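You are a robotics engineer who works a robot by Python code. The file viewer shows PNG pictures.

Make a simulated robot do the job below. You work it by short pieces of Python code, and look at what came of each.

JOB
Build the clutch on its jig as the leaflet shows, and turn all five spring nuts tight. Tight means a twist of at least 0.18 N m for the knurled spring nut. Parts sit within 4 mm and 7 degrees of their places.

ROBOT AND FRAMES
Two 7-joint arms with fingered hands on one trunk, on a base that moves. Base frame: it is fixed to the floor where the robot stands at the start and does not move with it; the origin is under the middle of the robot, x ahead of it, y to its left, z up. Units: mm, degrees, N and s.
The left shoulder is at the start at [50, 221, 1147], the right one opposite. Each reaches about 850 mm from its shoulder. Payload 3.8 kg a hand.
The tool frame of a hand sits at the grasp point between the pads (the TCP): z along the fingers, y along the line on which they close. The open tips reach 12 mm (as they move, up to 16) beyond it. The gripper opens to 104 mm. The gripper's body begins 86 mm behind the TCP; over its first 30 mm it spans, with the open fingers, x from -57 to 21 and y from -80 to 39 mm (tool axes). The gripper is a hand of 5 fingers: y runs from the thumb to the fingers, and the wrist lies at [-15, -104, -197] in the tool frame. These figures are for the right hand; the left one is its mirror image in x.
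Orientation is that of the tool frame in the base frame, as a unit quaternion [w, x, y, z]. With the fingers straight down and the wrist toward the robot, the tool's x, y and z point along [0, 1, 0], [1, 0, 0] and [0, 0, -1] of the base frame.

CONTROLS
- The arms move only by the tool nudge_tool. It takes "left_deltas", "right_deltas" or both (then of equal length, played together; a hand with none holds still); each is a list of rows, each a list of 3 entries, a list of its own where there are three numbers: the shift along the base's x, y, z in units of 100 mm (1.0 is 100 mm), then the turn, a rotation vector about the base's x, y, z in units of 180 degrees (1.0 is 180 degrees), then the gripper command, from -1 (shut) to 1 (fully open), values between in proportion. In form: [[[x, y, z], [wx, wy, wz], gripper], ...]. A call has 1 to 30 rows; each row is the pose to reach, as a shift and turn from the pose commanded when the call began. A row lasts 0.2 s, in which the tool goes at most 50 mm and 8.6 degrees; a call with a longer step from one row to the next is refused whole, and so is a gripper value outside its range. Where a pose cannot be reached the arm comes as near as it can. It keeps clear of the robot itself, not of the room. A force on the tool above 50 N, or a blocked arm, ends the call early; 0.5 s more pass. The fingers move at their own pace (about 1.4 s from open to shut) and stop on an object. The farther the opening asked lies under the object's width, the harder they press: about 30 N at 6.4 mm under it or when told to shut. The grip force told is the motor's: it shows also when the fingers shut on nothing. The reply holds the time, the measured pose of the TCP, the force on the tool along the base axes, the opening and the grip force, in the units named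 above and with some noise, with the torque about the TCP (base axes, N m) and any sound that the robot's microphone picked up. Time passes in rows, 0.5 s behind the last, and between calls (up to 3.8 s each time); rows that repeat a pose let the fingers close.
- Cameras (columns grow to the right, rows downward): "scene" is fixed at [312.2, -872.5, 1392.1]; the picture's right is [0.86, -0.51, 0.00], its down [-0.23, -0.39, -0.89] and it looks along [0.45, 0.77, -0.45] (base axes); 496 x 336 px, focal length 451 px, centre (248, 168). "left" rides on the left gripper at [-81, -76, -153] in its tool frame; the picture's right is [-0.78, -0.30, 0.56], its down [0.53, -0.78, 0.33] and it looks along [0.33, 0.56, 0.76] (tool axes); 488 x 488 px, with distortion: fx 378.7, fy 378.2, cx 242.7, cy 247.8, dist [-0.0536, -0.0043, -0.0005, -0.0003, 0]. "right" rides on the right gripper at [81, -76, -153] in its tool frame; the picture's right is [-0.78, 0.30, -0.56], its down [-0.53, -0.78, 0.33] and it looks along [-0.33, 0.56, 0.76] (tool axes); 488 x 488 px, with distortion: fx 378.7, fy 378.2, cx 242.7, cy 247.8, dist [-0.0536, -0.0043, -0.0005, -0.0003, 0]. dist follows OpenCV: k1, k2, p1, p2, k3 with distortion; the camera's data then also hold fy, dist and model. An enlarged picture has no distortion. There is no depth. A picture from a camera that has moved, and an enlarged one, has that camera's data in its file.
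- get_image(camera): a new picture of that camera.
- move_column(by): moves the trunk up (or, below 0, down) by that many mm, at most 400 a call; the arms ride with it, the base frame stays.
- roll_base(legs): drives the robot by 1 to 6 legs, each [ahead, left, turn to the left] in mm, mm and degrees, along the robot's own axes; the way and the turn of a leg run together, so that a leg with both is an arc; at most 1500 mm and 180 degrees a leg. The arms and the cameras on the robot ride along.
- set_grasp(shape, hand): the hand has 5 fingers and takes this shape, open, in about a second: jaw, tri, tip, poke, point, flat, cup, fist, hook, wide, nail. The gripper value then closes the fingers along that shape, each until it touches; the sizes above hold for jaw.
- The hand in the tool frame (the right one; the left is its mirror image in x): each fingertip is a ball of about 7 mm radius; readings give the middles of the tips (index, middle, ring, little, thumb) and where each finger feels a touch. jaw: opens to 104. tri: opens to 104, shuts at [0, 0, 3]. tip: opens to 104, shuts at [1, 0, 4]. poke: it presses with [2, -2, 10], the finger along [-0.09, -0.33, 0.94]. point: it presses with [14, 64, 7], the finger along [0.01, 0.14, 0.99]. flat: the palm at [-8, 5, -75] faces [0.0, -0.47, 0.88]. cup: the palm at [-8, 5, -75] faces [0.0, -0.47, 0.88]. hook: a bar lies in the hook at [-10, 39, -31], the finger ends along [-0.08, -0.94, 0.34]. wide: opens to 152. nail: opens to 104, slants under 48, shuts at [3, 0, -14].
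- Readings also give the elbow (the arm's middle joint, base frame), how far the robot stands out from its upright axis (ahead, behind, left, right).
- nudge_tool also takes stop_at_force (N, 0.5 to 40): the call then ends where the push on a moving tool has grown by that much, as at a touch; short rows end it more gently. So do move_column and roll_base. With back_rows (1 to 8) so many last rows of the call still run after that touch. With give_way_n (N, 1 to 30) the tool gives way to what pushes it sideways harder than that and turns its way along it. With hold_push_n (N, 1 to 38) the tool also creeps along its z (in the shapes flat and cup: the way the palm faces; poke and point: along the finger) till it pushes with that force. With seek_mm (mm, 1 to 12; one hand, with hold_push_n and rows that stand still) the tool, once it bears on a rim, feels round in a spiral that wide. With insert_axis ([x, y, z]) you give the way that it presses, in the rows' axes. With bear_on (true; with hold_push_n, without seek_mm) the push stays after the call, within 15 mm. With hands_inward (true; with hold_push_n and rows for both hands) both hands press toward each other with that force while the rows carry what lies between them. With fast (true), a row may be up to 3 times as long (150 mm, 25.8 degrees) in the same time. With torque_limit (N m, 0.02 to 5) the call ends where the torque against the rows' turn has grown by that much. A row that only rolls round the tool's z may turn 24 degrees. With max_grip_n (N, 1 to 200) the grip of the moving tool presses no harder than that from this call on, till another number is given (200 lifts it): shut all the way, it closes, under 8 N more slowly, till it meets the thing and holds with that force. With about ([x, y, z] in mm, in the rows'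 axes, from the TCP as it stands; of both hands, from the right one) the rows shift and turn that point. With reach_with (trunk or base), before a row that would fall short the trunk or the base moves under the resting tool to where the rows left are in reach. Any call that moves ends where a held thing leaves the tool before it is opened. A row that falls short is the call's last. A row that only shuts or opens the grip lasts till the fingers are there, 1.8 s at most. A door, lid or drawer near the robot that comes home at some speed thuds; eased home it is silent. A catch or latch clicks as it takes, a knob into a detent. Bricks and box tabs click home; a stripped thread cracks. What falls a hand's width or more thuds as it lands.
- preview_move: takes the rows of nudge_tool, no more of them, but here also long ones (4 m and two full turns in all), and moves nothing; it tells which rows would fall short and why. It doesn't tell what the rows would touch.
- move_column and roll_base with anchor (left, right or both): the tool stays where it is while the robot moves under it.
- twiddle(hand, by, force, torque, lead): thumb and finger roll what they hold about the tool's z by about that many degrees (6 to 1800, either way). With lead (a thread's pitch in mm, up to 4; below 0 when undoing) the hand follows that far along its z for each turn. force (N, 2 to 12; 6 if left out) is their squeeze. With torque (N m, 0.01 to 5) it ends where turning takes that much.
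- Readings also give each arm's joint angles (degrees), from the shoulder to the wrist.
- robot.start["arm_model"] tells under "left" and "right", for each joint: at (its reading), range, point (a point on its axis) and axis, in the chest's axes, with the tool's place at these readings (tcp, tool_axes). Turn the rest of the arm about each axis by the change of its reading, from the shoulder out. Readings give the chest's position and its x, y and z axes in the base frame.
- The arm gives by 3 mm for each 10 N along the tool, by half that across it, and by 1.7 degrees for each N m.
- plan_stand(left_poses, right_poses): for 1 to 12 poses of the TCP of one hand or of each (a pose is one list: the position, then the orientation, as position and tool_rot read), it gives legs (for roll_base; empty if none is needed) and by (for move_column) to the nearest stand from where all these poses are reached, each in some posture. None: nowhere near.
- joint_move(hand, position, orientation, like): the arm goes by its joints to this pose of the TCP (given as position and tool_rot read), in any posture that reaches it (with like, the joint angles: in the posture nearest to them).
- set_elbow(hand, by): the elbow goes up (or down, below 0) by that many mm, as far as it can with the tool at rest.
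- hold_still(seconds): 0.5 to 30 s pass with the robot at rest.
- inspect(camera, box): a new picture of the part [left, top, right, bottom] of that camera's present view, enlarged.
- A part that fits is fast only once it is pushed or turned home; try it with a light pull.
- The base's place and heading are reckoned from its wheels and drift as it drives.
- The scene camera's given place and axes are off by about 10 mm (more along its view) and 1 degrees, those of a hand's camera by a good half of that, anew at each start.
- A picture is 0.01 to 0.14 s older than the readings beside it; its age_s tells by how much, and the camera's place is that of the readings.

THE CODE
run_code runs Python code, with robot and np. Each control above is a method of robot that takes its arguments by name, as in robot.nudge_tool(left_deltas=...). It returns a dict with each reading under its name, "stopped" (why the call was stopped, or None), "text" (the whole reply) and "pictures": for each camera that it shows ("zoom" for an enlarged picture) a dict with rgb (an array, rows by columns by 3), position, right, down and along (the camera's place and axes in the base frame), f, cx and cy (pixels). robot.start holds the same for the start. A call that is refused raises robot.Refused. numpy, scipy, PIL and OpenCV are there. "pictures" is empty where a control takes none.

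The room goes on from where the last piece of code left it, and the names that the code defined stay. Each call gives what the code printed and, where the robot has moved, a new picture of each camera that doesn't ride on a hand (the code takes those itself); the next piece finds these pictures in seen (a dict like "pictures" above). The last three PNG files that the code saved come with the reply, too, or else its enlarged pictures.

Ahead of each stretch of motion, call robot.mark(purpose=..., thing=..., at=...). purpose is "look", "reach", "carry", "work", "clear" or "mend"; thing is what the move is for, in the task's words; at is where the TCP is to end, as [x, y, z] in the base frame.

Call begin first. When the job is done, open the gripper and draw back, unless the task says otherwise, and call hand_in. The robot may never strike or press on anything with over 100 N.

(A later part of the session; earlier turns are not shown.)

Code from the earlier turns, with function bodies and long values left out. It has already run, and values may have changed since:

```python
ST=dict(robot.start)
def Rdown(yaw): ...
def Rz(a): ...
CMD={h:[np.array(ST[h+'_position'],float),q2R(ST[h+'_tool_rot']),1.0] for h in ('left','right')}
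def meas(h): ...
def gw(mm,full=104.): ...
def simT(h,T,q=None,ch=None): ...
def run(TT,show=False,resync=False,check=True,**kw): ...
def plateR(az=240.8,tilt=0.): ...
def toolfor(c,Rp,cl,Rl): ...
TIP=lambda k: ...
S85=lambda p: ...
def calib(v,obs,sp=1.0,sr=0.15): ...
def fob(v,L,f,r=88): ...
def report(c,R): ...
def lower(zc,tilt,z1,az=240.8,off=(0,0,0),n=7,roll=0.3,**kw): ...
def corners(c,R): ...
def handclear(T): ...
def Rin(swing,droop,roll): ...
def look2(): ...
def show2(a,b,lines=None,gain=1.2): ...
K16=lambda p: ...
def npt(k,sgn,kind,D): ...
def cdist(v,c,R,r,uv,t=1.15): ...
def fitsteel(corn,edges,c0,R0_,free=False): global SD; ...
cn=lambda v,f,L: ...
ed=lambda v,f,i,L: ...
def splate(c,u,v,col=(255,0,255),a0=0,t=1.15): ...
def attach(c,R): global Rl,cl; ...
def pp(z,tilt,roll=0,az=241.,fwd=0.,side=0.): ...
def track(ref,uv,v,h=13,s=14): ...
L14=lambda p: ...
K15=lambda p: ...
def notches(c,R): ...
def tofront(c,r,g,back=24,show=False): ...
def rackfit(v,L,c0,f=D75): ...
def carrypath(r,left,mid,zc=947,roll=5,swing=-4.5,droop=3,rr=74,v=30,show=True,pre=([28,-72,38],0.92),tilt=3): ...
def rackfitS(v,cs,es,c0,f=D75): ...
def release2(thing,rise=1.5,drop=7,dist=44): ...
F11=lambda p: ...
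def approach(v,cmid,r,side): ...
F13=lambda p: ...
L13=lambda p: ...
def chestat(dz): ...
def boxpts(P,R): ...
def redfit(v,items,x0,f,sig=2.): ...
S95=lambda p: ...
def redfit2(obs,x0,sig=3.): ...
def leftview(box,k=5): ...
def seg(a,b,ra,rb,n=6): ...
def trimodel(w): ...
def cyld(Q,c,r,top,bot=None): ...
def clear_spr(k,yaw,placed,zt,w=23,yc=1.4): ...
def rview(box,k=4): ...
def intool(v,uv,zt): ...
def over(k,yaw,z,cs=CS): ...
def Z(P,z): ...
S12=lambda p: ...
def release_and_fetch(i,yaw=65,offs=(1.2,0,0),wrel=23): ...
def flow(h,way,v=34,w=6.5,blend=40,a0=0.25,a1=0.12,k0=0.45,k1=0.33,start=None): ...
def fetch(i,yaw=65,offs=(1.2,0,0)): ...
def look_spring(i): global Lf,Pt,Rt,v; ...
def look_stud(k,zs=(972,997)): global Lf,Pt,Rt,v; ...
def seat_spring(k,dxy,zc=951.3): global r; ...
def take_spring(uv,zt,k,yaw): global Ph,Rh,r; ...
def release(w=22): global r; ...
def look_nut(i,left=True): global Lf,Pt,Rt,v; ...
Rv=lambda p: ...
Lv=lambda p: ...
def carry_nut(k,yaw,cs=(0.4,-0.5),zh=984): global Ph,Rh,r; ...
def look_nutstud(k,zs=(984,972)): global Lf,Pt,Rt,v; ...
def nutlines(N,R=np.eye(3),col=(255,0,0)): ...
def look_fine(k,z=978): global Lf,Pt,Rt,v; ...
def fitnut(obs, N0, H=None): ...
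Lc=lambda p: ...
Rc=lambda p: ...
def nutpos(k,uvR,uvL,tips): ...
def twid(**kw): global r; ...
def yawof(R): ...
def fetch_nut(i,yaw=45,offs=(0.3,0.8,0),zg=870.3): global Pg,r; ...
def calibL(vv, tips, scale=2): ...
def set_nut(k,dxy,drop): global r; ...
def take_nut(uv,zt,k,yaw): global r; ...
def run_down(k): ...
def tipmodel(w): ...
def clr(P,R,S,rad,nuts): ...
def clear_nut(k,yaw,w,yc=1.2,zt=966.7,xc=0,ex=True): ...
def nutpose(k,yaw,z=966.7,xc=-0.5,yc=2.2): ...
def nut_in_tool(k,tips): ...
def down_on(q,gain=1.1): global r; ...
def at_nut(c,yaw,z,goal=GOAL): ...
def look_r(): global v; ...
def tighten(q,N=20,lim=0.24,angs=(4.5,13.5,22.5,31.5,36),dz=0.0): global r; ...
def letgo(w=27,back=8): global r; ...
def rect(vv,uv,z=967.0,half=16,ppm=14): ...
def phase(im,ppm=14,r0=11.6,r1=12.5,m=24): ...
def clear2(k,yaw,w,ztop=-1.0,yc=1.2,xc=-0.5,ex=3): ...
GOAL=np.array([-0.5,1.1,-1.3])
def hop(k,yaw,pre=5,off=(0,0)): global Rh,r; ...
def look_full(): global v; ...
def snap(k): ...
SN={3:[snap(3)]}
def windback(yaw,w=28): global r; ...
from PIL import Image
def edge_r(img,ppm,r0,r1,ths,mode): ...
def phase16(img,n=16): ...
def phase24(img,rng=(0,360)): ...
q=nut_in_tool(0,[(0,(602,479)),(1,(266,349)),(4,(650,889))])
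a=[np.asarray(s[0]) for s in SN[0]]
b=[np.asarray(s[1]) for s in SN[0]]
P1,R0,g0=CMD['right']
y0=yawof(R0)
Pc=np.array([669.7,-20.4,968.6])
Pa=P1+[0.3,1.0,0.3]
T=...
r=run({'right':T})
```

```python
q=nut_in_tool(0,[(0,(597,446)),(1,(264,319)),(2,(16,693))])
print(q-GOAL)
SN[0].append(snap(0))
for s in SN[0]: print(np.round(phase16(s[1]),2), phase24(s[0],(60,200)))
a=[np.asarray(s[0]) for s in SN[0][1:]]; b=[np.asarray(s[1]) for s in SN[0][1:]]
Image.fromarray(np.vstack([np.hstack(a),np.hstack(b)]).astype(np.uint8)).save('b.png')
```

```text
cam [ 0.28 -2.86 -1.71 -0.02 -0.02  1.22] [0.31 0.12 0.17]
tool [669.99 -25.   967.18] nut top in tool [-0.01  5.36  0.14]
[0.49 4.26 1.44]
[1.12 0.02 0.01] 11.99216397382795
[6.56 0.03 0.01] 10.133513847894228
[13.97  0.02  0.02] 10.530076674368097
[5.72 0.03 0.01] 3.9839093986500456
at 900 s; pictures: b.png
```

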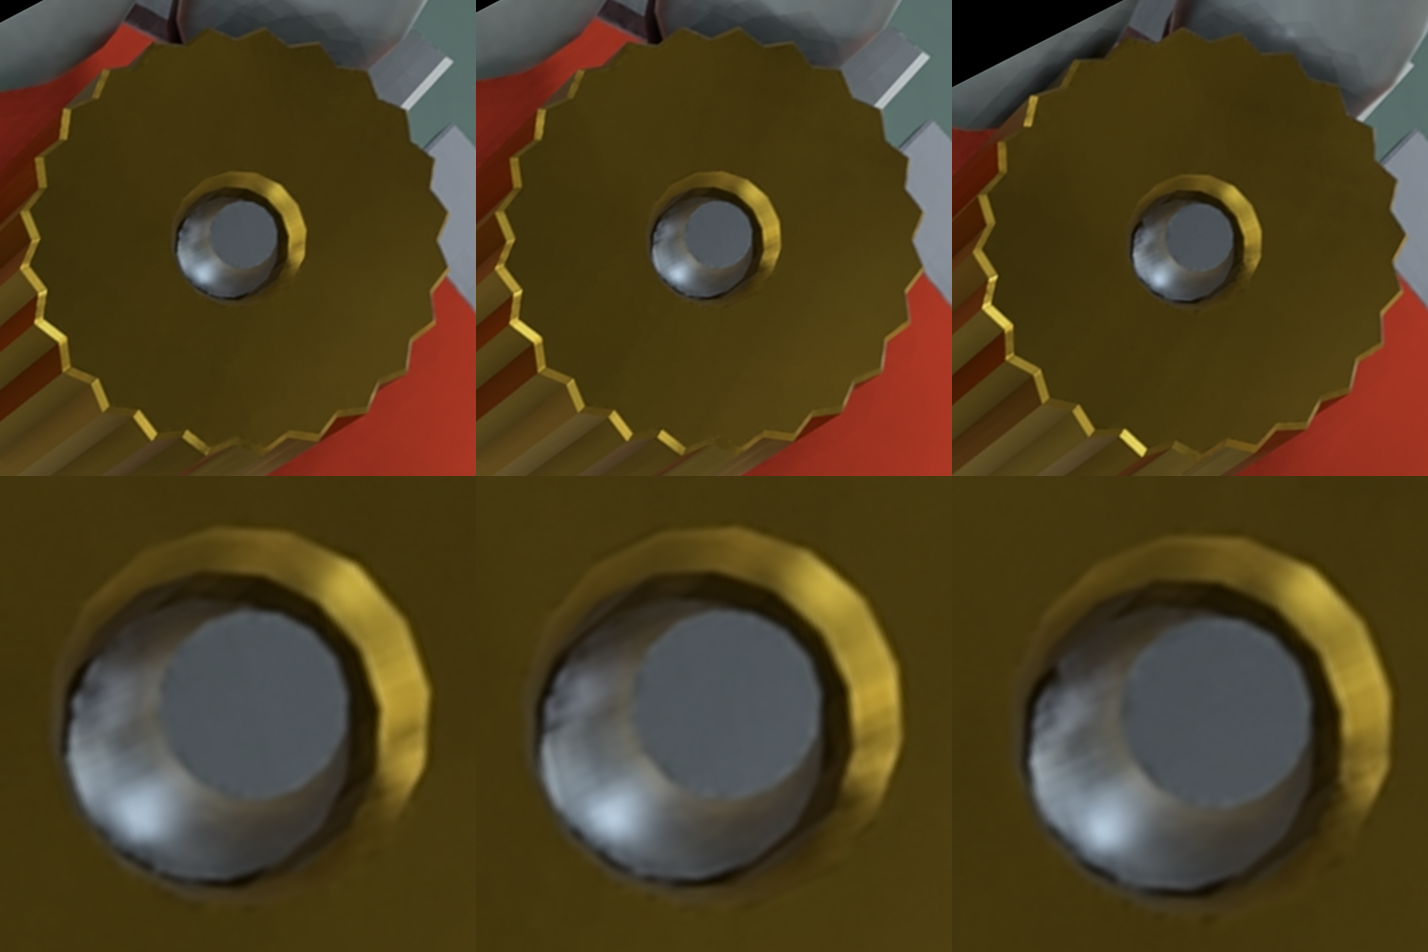

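```python
Pm,Rm=meas('right'); CMD['right'][0]=Pm+[-0.1,-0.3,0]
P0,R0,g0=CMD['right']
Pg,Rh=nutpose(3,110,z=968,xc=-0.5,yc=1.6)
robot.mark(purpose='reach',thing='spring nut',at=[float(x) for x in Pg])
T=flow('right',[(Z(P0+[0,3,0],994),None,None),(Z(Pg,994),Rdown(115),gw(28.5)),(Z(Pg,982.5),Rh,None)],v=16,w=6,blend=[10,7],a0=0.35,a1=0.3)
print([(int(np.hypot(*(p[:2]-P0[:2]))),int(p[2])) for p,_,g in T])
r=run({'right':T+[T[-1]]}); print(ST['right_fingertips'],r.get('right_touch'))
look_full()
```

```text
[(0, 975), (1, 985), (6, 994), (19, 994), (32, 994), (45, 994), (57, 994), (65, 993), (67, 986), (67, 982)]
right t=902.8 P [656.5 -91.4 981.2] cmd [658.11 -90.8  982.5 ] dang 0.6 F [-0.4, 0.7, -0.4] M [0.03, 0.01, 0.03] w 25.9 gf 0.1 q [79, 30, -64, 81, 105, -86, -61]
[[9.1, 20.8, 3.4], [-9.0, 21.2, 4.0], [-25.0, -7.4, -55.8], [-36.6, -7.6, -62.0], [0.4, -22.2, 2.5]] None
(0, 0, 1.0)
at 903 s; pictures: scene, a.png
```

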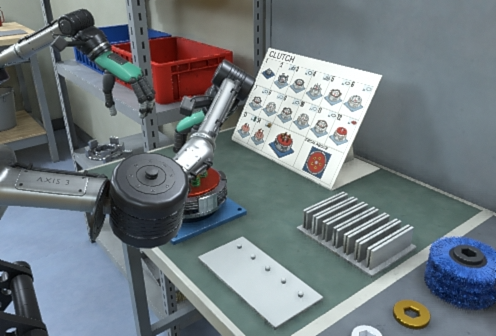

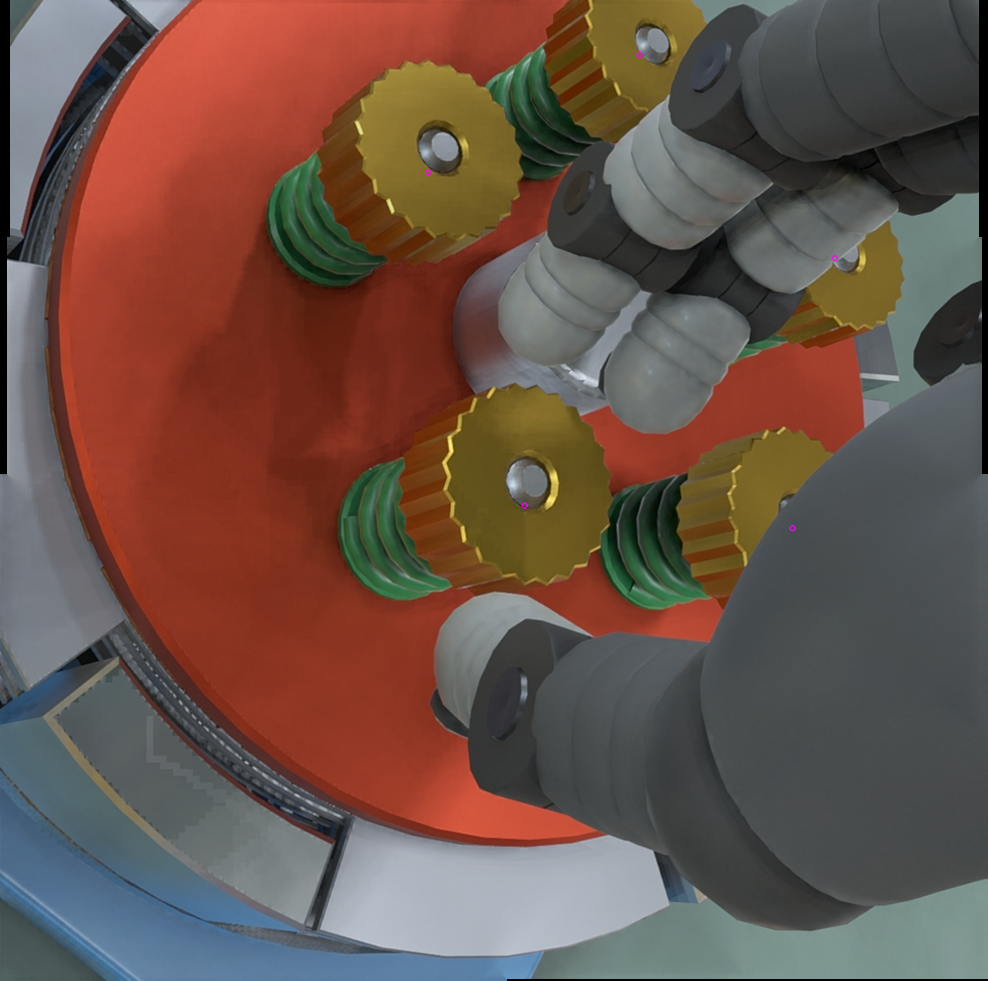

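```python
q=nut_in_tool(3,[(3,(532,482)),(2,(444,147)),(1,(656,44))])
print(q-GOAL)
down_on(q+[0,0,0.3]); look_full()
```

```text
cam [ 3.34 -3.82 -0.71 -0.04 -0.08  1.31] [0.19 0.44 0.32]
tool [658.3  -93.52 979.81] nut top in tool [-0.01  2.73 12.77]
[ 0.49  1.63 14.07]
right t=904.3 P [656.8 -90.4 966.1] cmd [656.99 -89.29 968.13] dang 0.6 F [-0.2, 0.2, -0.5] M [-0.02, -0.03, -0.01] w 25.9 gf 0.0 q [78, 30, -65, 81, 104, -85, -62]
[[9.1, 20.8, 3.4], [-9.0, 21.2, 4.0], [-25.0, -7.4, -55.8], [-36.6, -7.6, -62.0], [0.4, -22.2, 2.5]] None
(0, 0, 1.0)
at 904 s; pictures: scene, a.png
```

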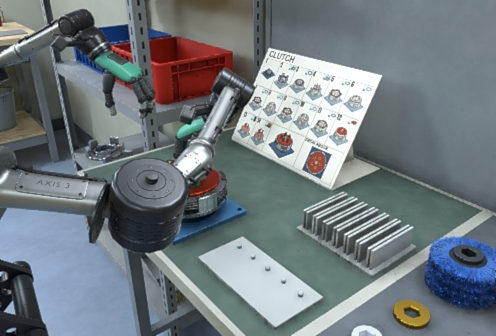

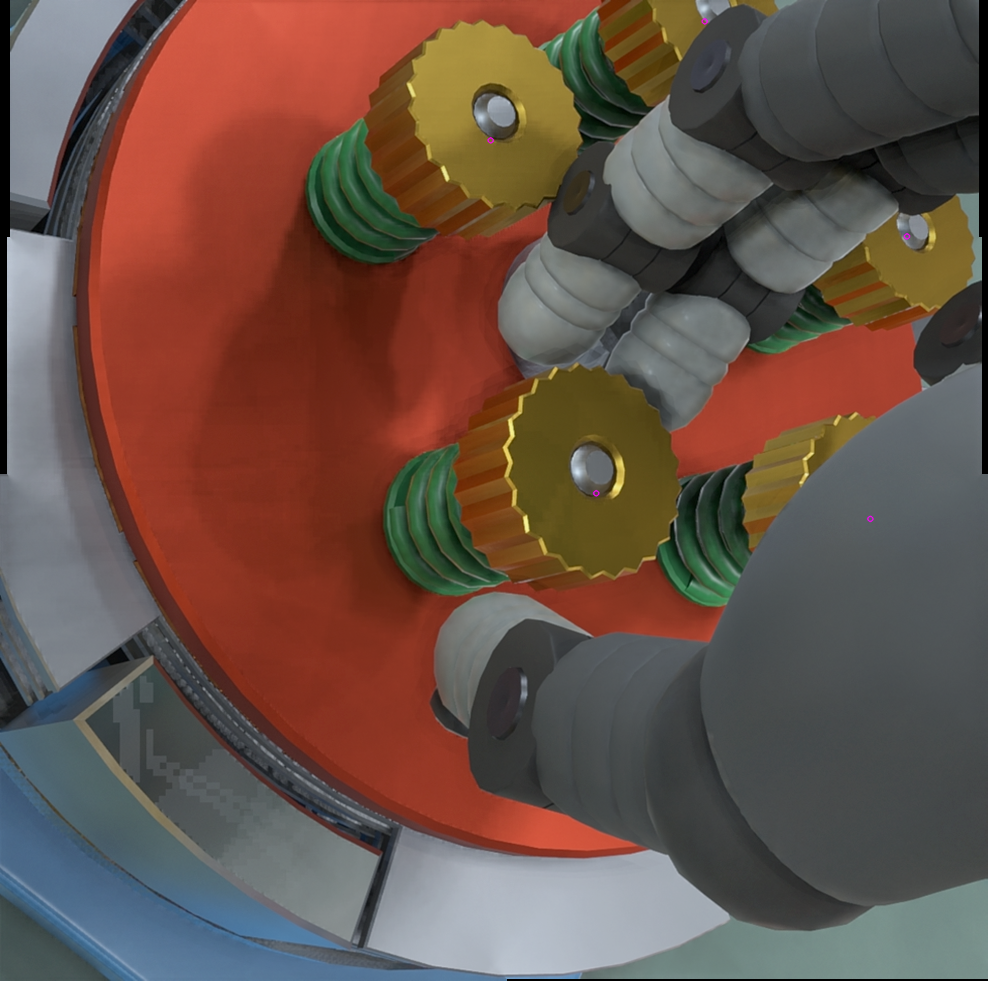

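```python
q=nut_in_tool(3,[(3,(597,467)),(2,(500,111)),(0,(917,229))])
print(q-GOAL)
S3=[snap(3)]
for s in [SN[3][0]]+S3: print(np.round(phase16(s[1]),2), phase24(s[0],(120,260)))
a=[np.asarray(s[0]) for s in [SN[3][0]]+S3]; b=[np.asarray(s[1]) for s in [SN[3][0]]+S3]
Image.fromarray(np.vstack([np.hstack(a),np.hstack(b)]).astype(np.uint8)).save('b.png')
```

```text
cam [ 5.3  -2.5  -2.33  0.02 -0.08  1.67] [0.11 0.17 0.35]
tool [658.52 -91.53 963.62] nut top in tool [ 0.88  0.8  -3.4 ]
[ 1.38 -0.3  -2.1 ]
[12.26  0.03  0.02] 14.832867540683432
[2.53 0.03 0.01] 14.04933814368082
at 904 s; pictures: b.png
```

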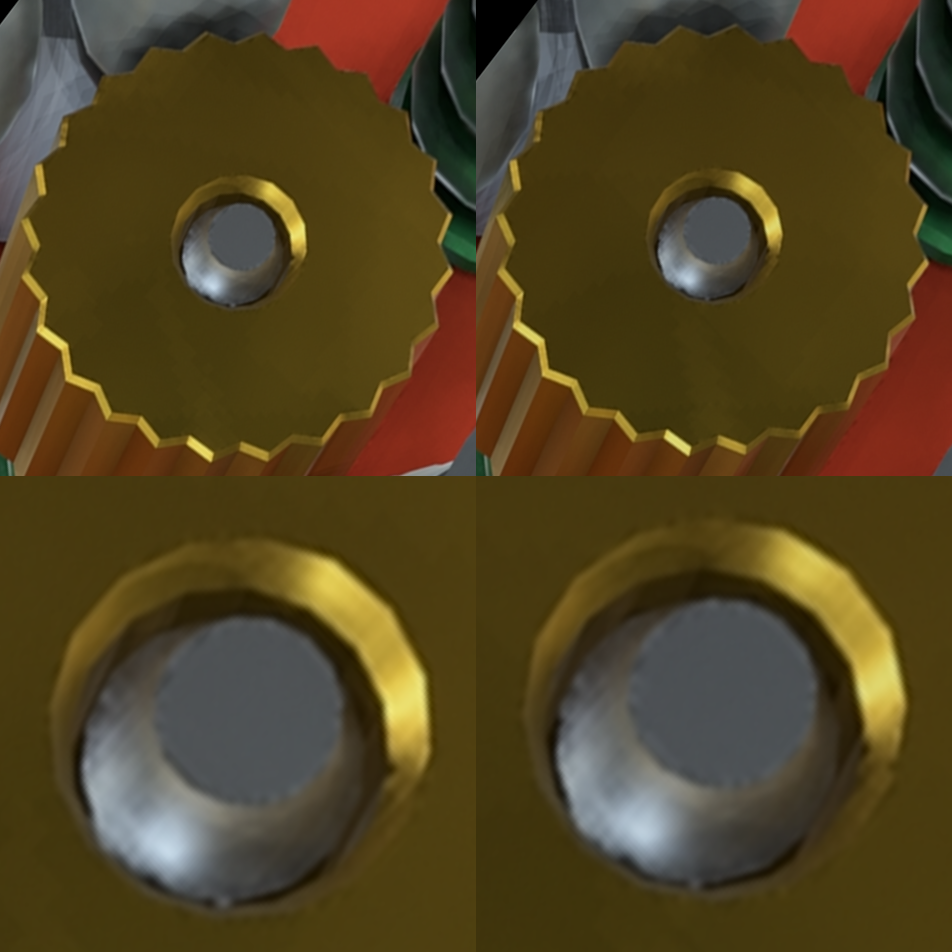

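```python
tighten(q,N=24,lim=0.26,angs=(4.5,13.5,22,26.5,28,28),dz=0.4)
print([l for l in r['text'].split('\n') if 'mean' in l or 'moment' in l])
```

```text
> right_touch: [[6.2, 9.5, 3.9], [-6.5, 13.4, 3.6], -, -, [2.0, -10.5, 3.2]]
right t=907.7 P [653.6 -88.9 966.6] cmd [655.8  -90.05 968.53] dang 0.1 F [-4.1, -0.8, -1.2] M [-0.04, 0.02, 0.18] w 14.3 gf 24.5 q [77, 39, -66, 96, 94, -70, -31]
[[9.0, 12.5, 4.2], [-7.2, 17.5, 4.4], [-25.0, -5.0, -65.7], [-37.0, -5.5, -71.4], [2.9, -16.0, 2.9]] [[6.2, 9.5, 3.9], [-6.5, 13.4, 3.6], None, None, [2.0, -10.5, 3.2]]
turned 27.91007527064336 Mz 0.18 chest [161.7, -51.4, 1177.4]
['left_moment: [-0.04, -0.01, -0.03]', 'right_moment: [-0.04, 0.02, 0.18]']
at 908 s; pictures: scene
```

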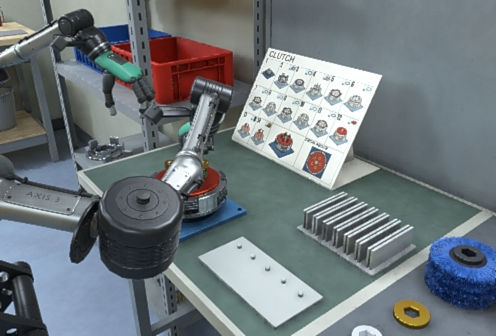

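```python
windback(106)
look_full()
```

```text
right t=909.3 P [656.1 -88.9 967.2] cmd [655.8  -90.05 968.53] dang 0.5 F [0.3, 0.1, 0.0] M [0.0, 0.01, 0.02] w 30.0 gf 0.0 q [78, 32, -66, 84, 104, -82, -57]
[[7.8, 21.3, 4.4], [-8.9, 21.3, 4.1], [-25.0, -7.2, -57.9], [-35.3, -8.6, -62.3], [0.1, -22.3, 2.7]] None
(0, 0, 1.0)
at 909 s; pictures: scene, a.png
```

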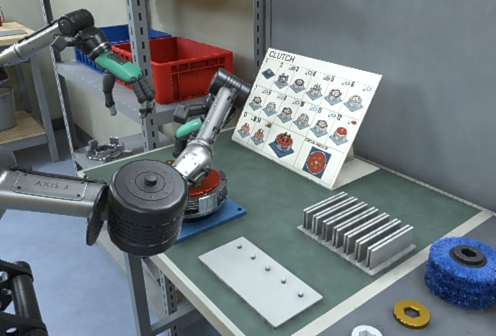

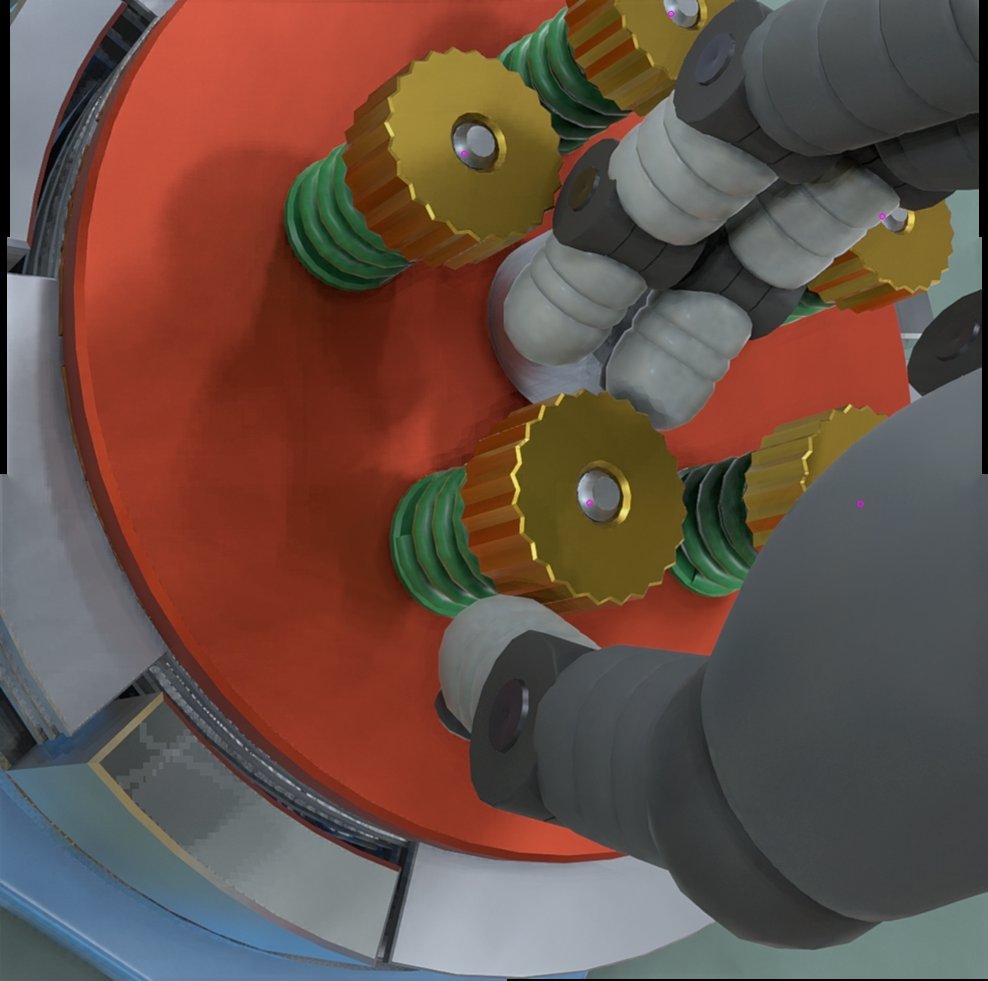

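```python
q=nut_in_tool(3,[(3,(602,493)),(2,(480,139)),(1,(686,9))])
print(q-GOAL)
S3.append(snap(3))
for s in [SN[3][0]]+S3: print(np.round(phase16(s[1]),2), phase24(s[0],(120,260)))
a=[np.asarray(s[0]) for s in S3]; b=[np.asarray(s[1]) for s in S3]
Image.fromarray(np.vstack([np.hstack(a),np.hstack(b)]).astype(np.uint8)).save('b.png')
```

```text
cam [ 0.26 -2.11 -1.11 -0.01 -0.06  0.45] [0.13 0.58 0.27]
tool [655.05 -91.22 965.91] nut top in tool [-2.15 -0.41 -1.09]
[-1.65 -1.51  0.21]
[12.26  0.03  0.02] 14.832867540683432
[2.53 0.03 0.01] 14.04933814368082
[19.91  0.03  0.02] 8.110200088583408
at 909 s; pictures: b.png
```

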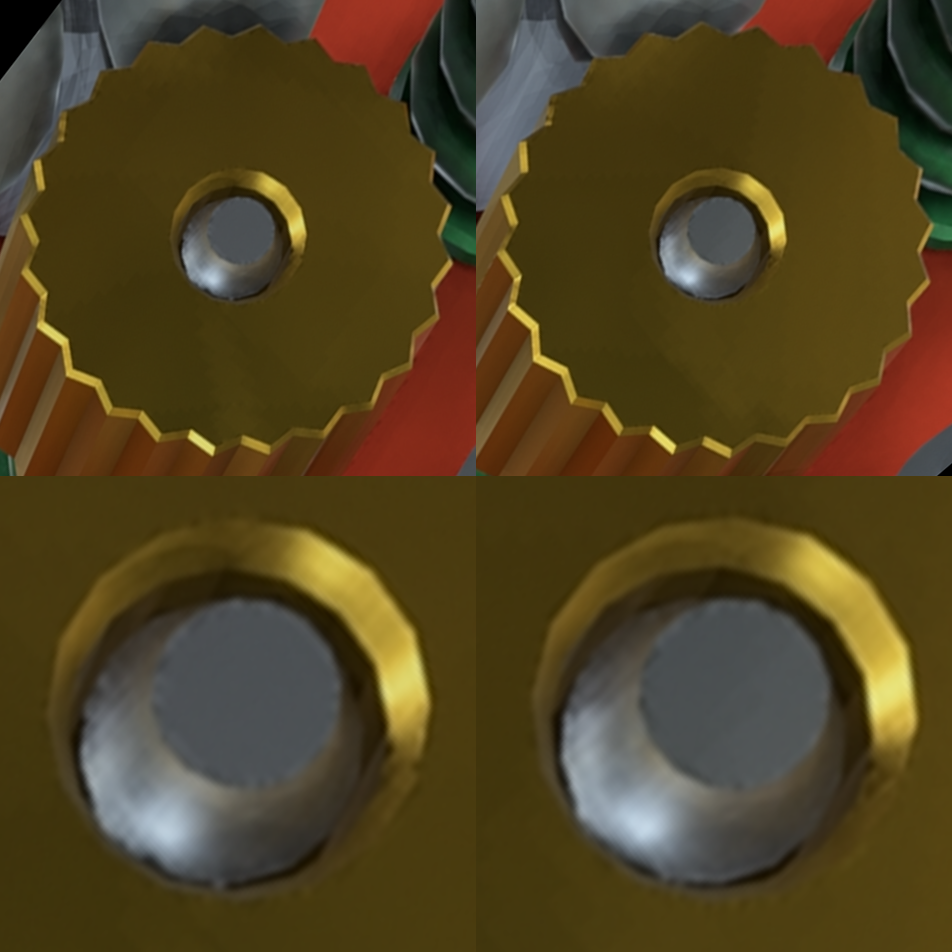

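```python
tighten(GOAL+0.85*(q-GOAL),N=24,lim=0.25,angs=(4.5,13.5,20,23,23),dz=-0.7)
print([l for l in r['text'].split('\n') if 'mean' in l or 'moment' in l])
```

```text
> right_touch: [[6.0, 11.6, 3.2], [-6.8, 13.8, 4.0], -, -, [-4.7, -11.9, 1.3]]
right t=911.8 P [656.  -89.8 967.5] cmd [657.5  -90.9  967.83] dang 0.3 F [-1.7, -0.3, 0.3] M [-0.01, 0.04, 0.22] w 17.4 gf 24.3 q [76, 38, -66, 95, 94, -71, -32]
[[9.9, 12.7, 3.2], [-8.7, 17.0, 4.2], [-24.9, -4.9, -64.7], [-37.4, -6.1, -70.1], [-3.8, -15.7, 1.1]] [[6.0, 11.6, 3.2], [-6.8, 13.8, 4.0], None, None, [-4.7, -11.9, 1.3]]
turned 22.88101721431572 Mz 0.22 chest [162.1, -50.6, 1179.4]
['left_moment: [-0.02, -0.04, -0.02]', 'right_moment: [-0.01, 0.04, 0.22]']
at 912 s; pictures: scene
```

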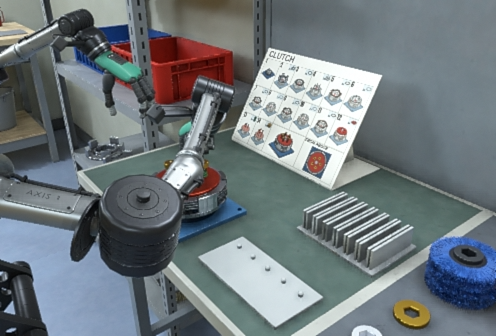

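```python
P1,R0,g0=CMD['right']
Pe=np.array([545.,-235.,1075.])
robot.mark(purpose='clear',thing='spring nut',at=[float(x) for x in Pe])
T=[(P1,Rz(5)@R0,gw(28)),(P1,Rz(9)@R0,gw(28)),(P1+[0,0,1],Rz(10)@R0,gw(28))]
T+=flow('right',[(Z(P1,1015),None,None),(Pe,Rdown(45),1.0)],v=34,w=6,blend=[22],a0=0.2,start=T[-1])
print([(np.round(p).astype(int).tolist(),int(yawof(R)),round(g,2)) for p,R,g in T])
print(simT('right',T)[:3])
r=run({'right':T+[T[-1]]}); print(r.get('right_touch'))
```

```text
[([658, -91, 968], 88, -0.46), ([658, -91, 968], 91, -0.46), ([658, -91, 969], 92, -0.46), ([658, -91, 977], 92, np.float64(-0.46)), ([658, -91, 990], 92, np.float64(-0.46)), ([656, -93, 1010], 92, np.float64(-0.44)), ([643, -109, 1023], 86, np.float64(-0.28)), ([630, -127, 1030], 81, np.float64(-0.1)), ([616, -144, 1037], 75, np.float64(0.08)), ([602, -162, 1045], 69, np.float64(0.26)), ([588, -179, 1052], 63, np.float64(0.44)), ([575, -196, 1059], 57, np.float64(0.61)), ([566, -209, 1064], 53, np.float64(0.73)), ([558, -218, 1068], 50, np.float64(0.83)), ([553, -224, 1071], 48, np.float64(0.89)), ([550, -229, 1073], 46, np.float64(0.94)), ([547, -233, 1074], 45, np.float64(0.97)), ([545, -235, 1075], 45, 1.0)]
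(np.float64(0.0019469578142487308), np.float64(10.286101686849833), np.float64(7.011439345881197))
right t=915.9 P [ 544.1 -234.4 1075.1] cmd [ 545. -235. 1075.] dang 0.8 F [0.0, -0.2, -0.4] M [0.0, -0.01, 0.01] w 103.7 gf 0.1 q [81, 80, -54, 134, 96, -70, 10]
None
at 916 s; pictures: scene
```

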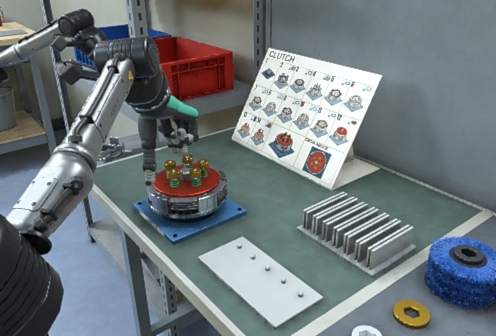

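```python
from PIL import Image
a=robot.inspect(camera='scene',box=[125,140,255,250])['pictures']['zoom']['rgb']
b=robot.get_image(camera='left')['pictures']['left']['rgb']
c=robot.get_image(camera='right')['pictures']['right']['rgb']
d=robot.inspect(camera='left',box=[225,40,425,240])['pictures']['zoom']['rgb']
Image.fromarray(a).resize((992,int(992*a.shape[0]/a.shape[1])),Image.LANCZOS).save('a.png')
Image.fromarray(np.hstack([b,c])).save('b.png')
Image.fromarray(d).resize((900,900),Image.LANCZOS).save('c.png')
```

```text
at 916 s; pictures: a.png, b.png, c.png
```

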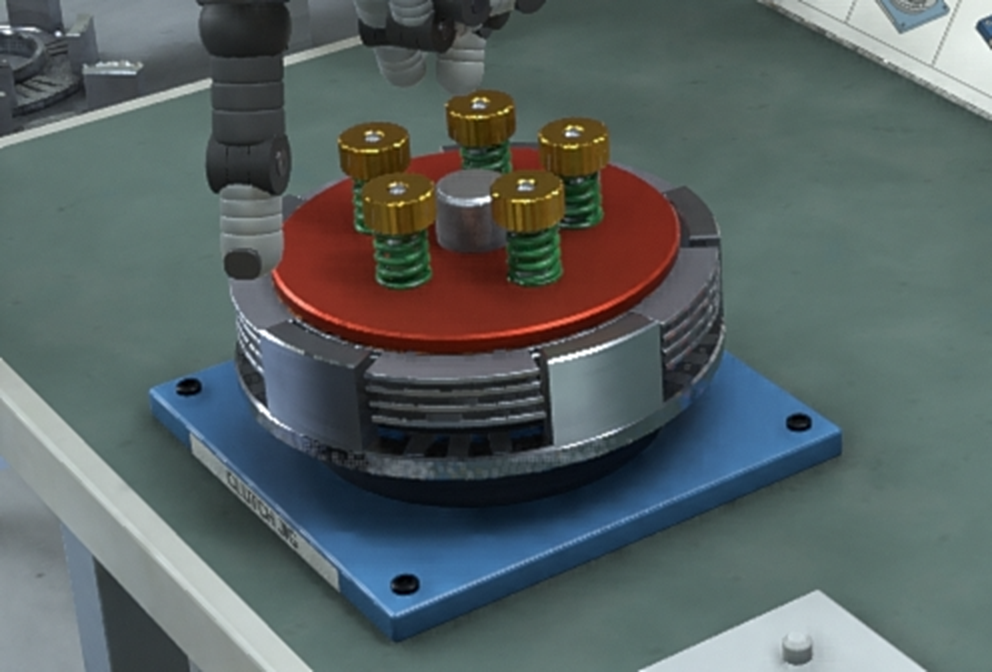

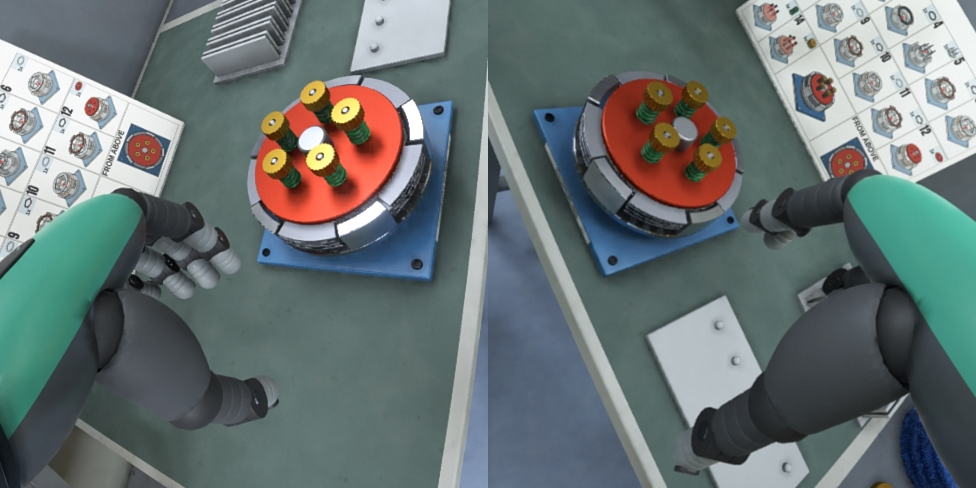

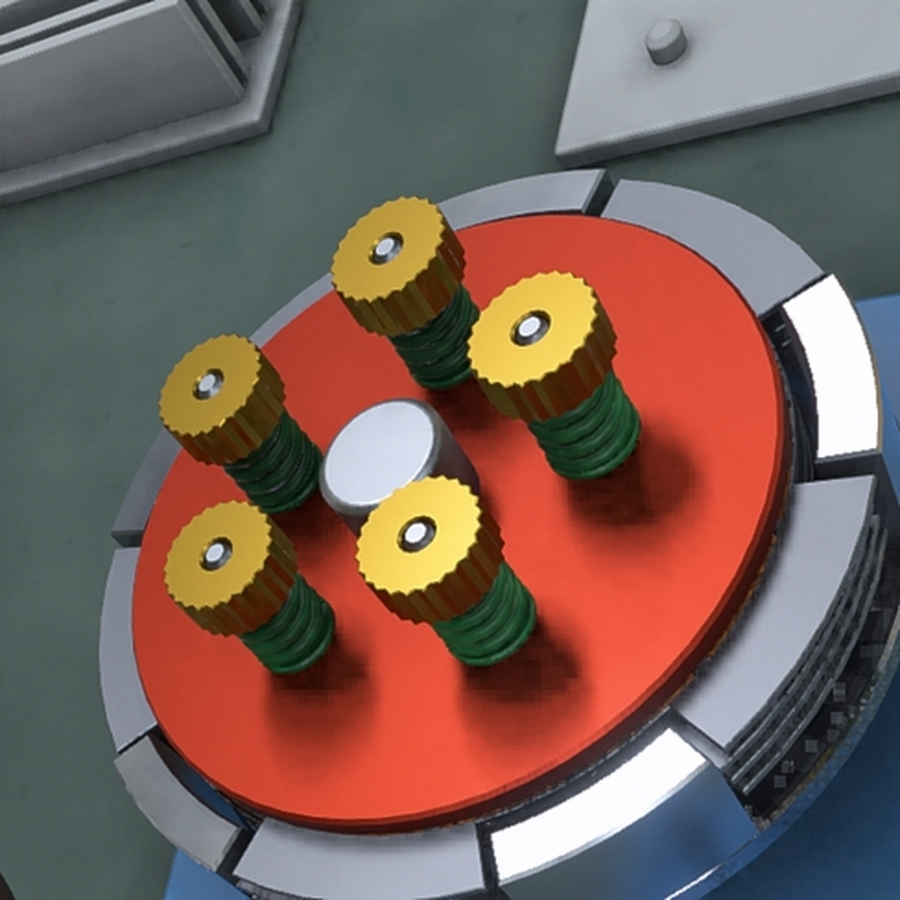

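Request:
hand_in()

```text
Handed in.
```

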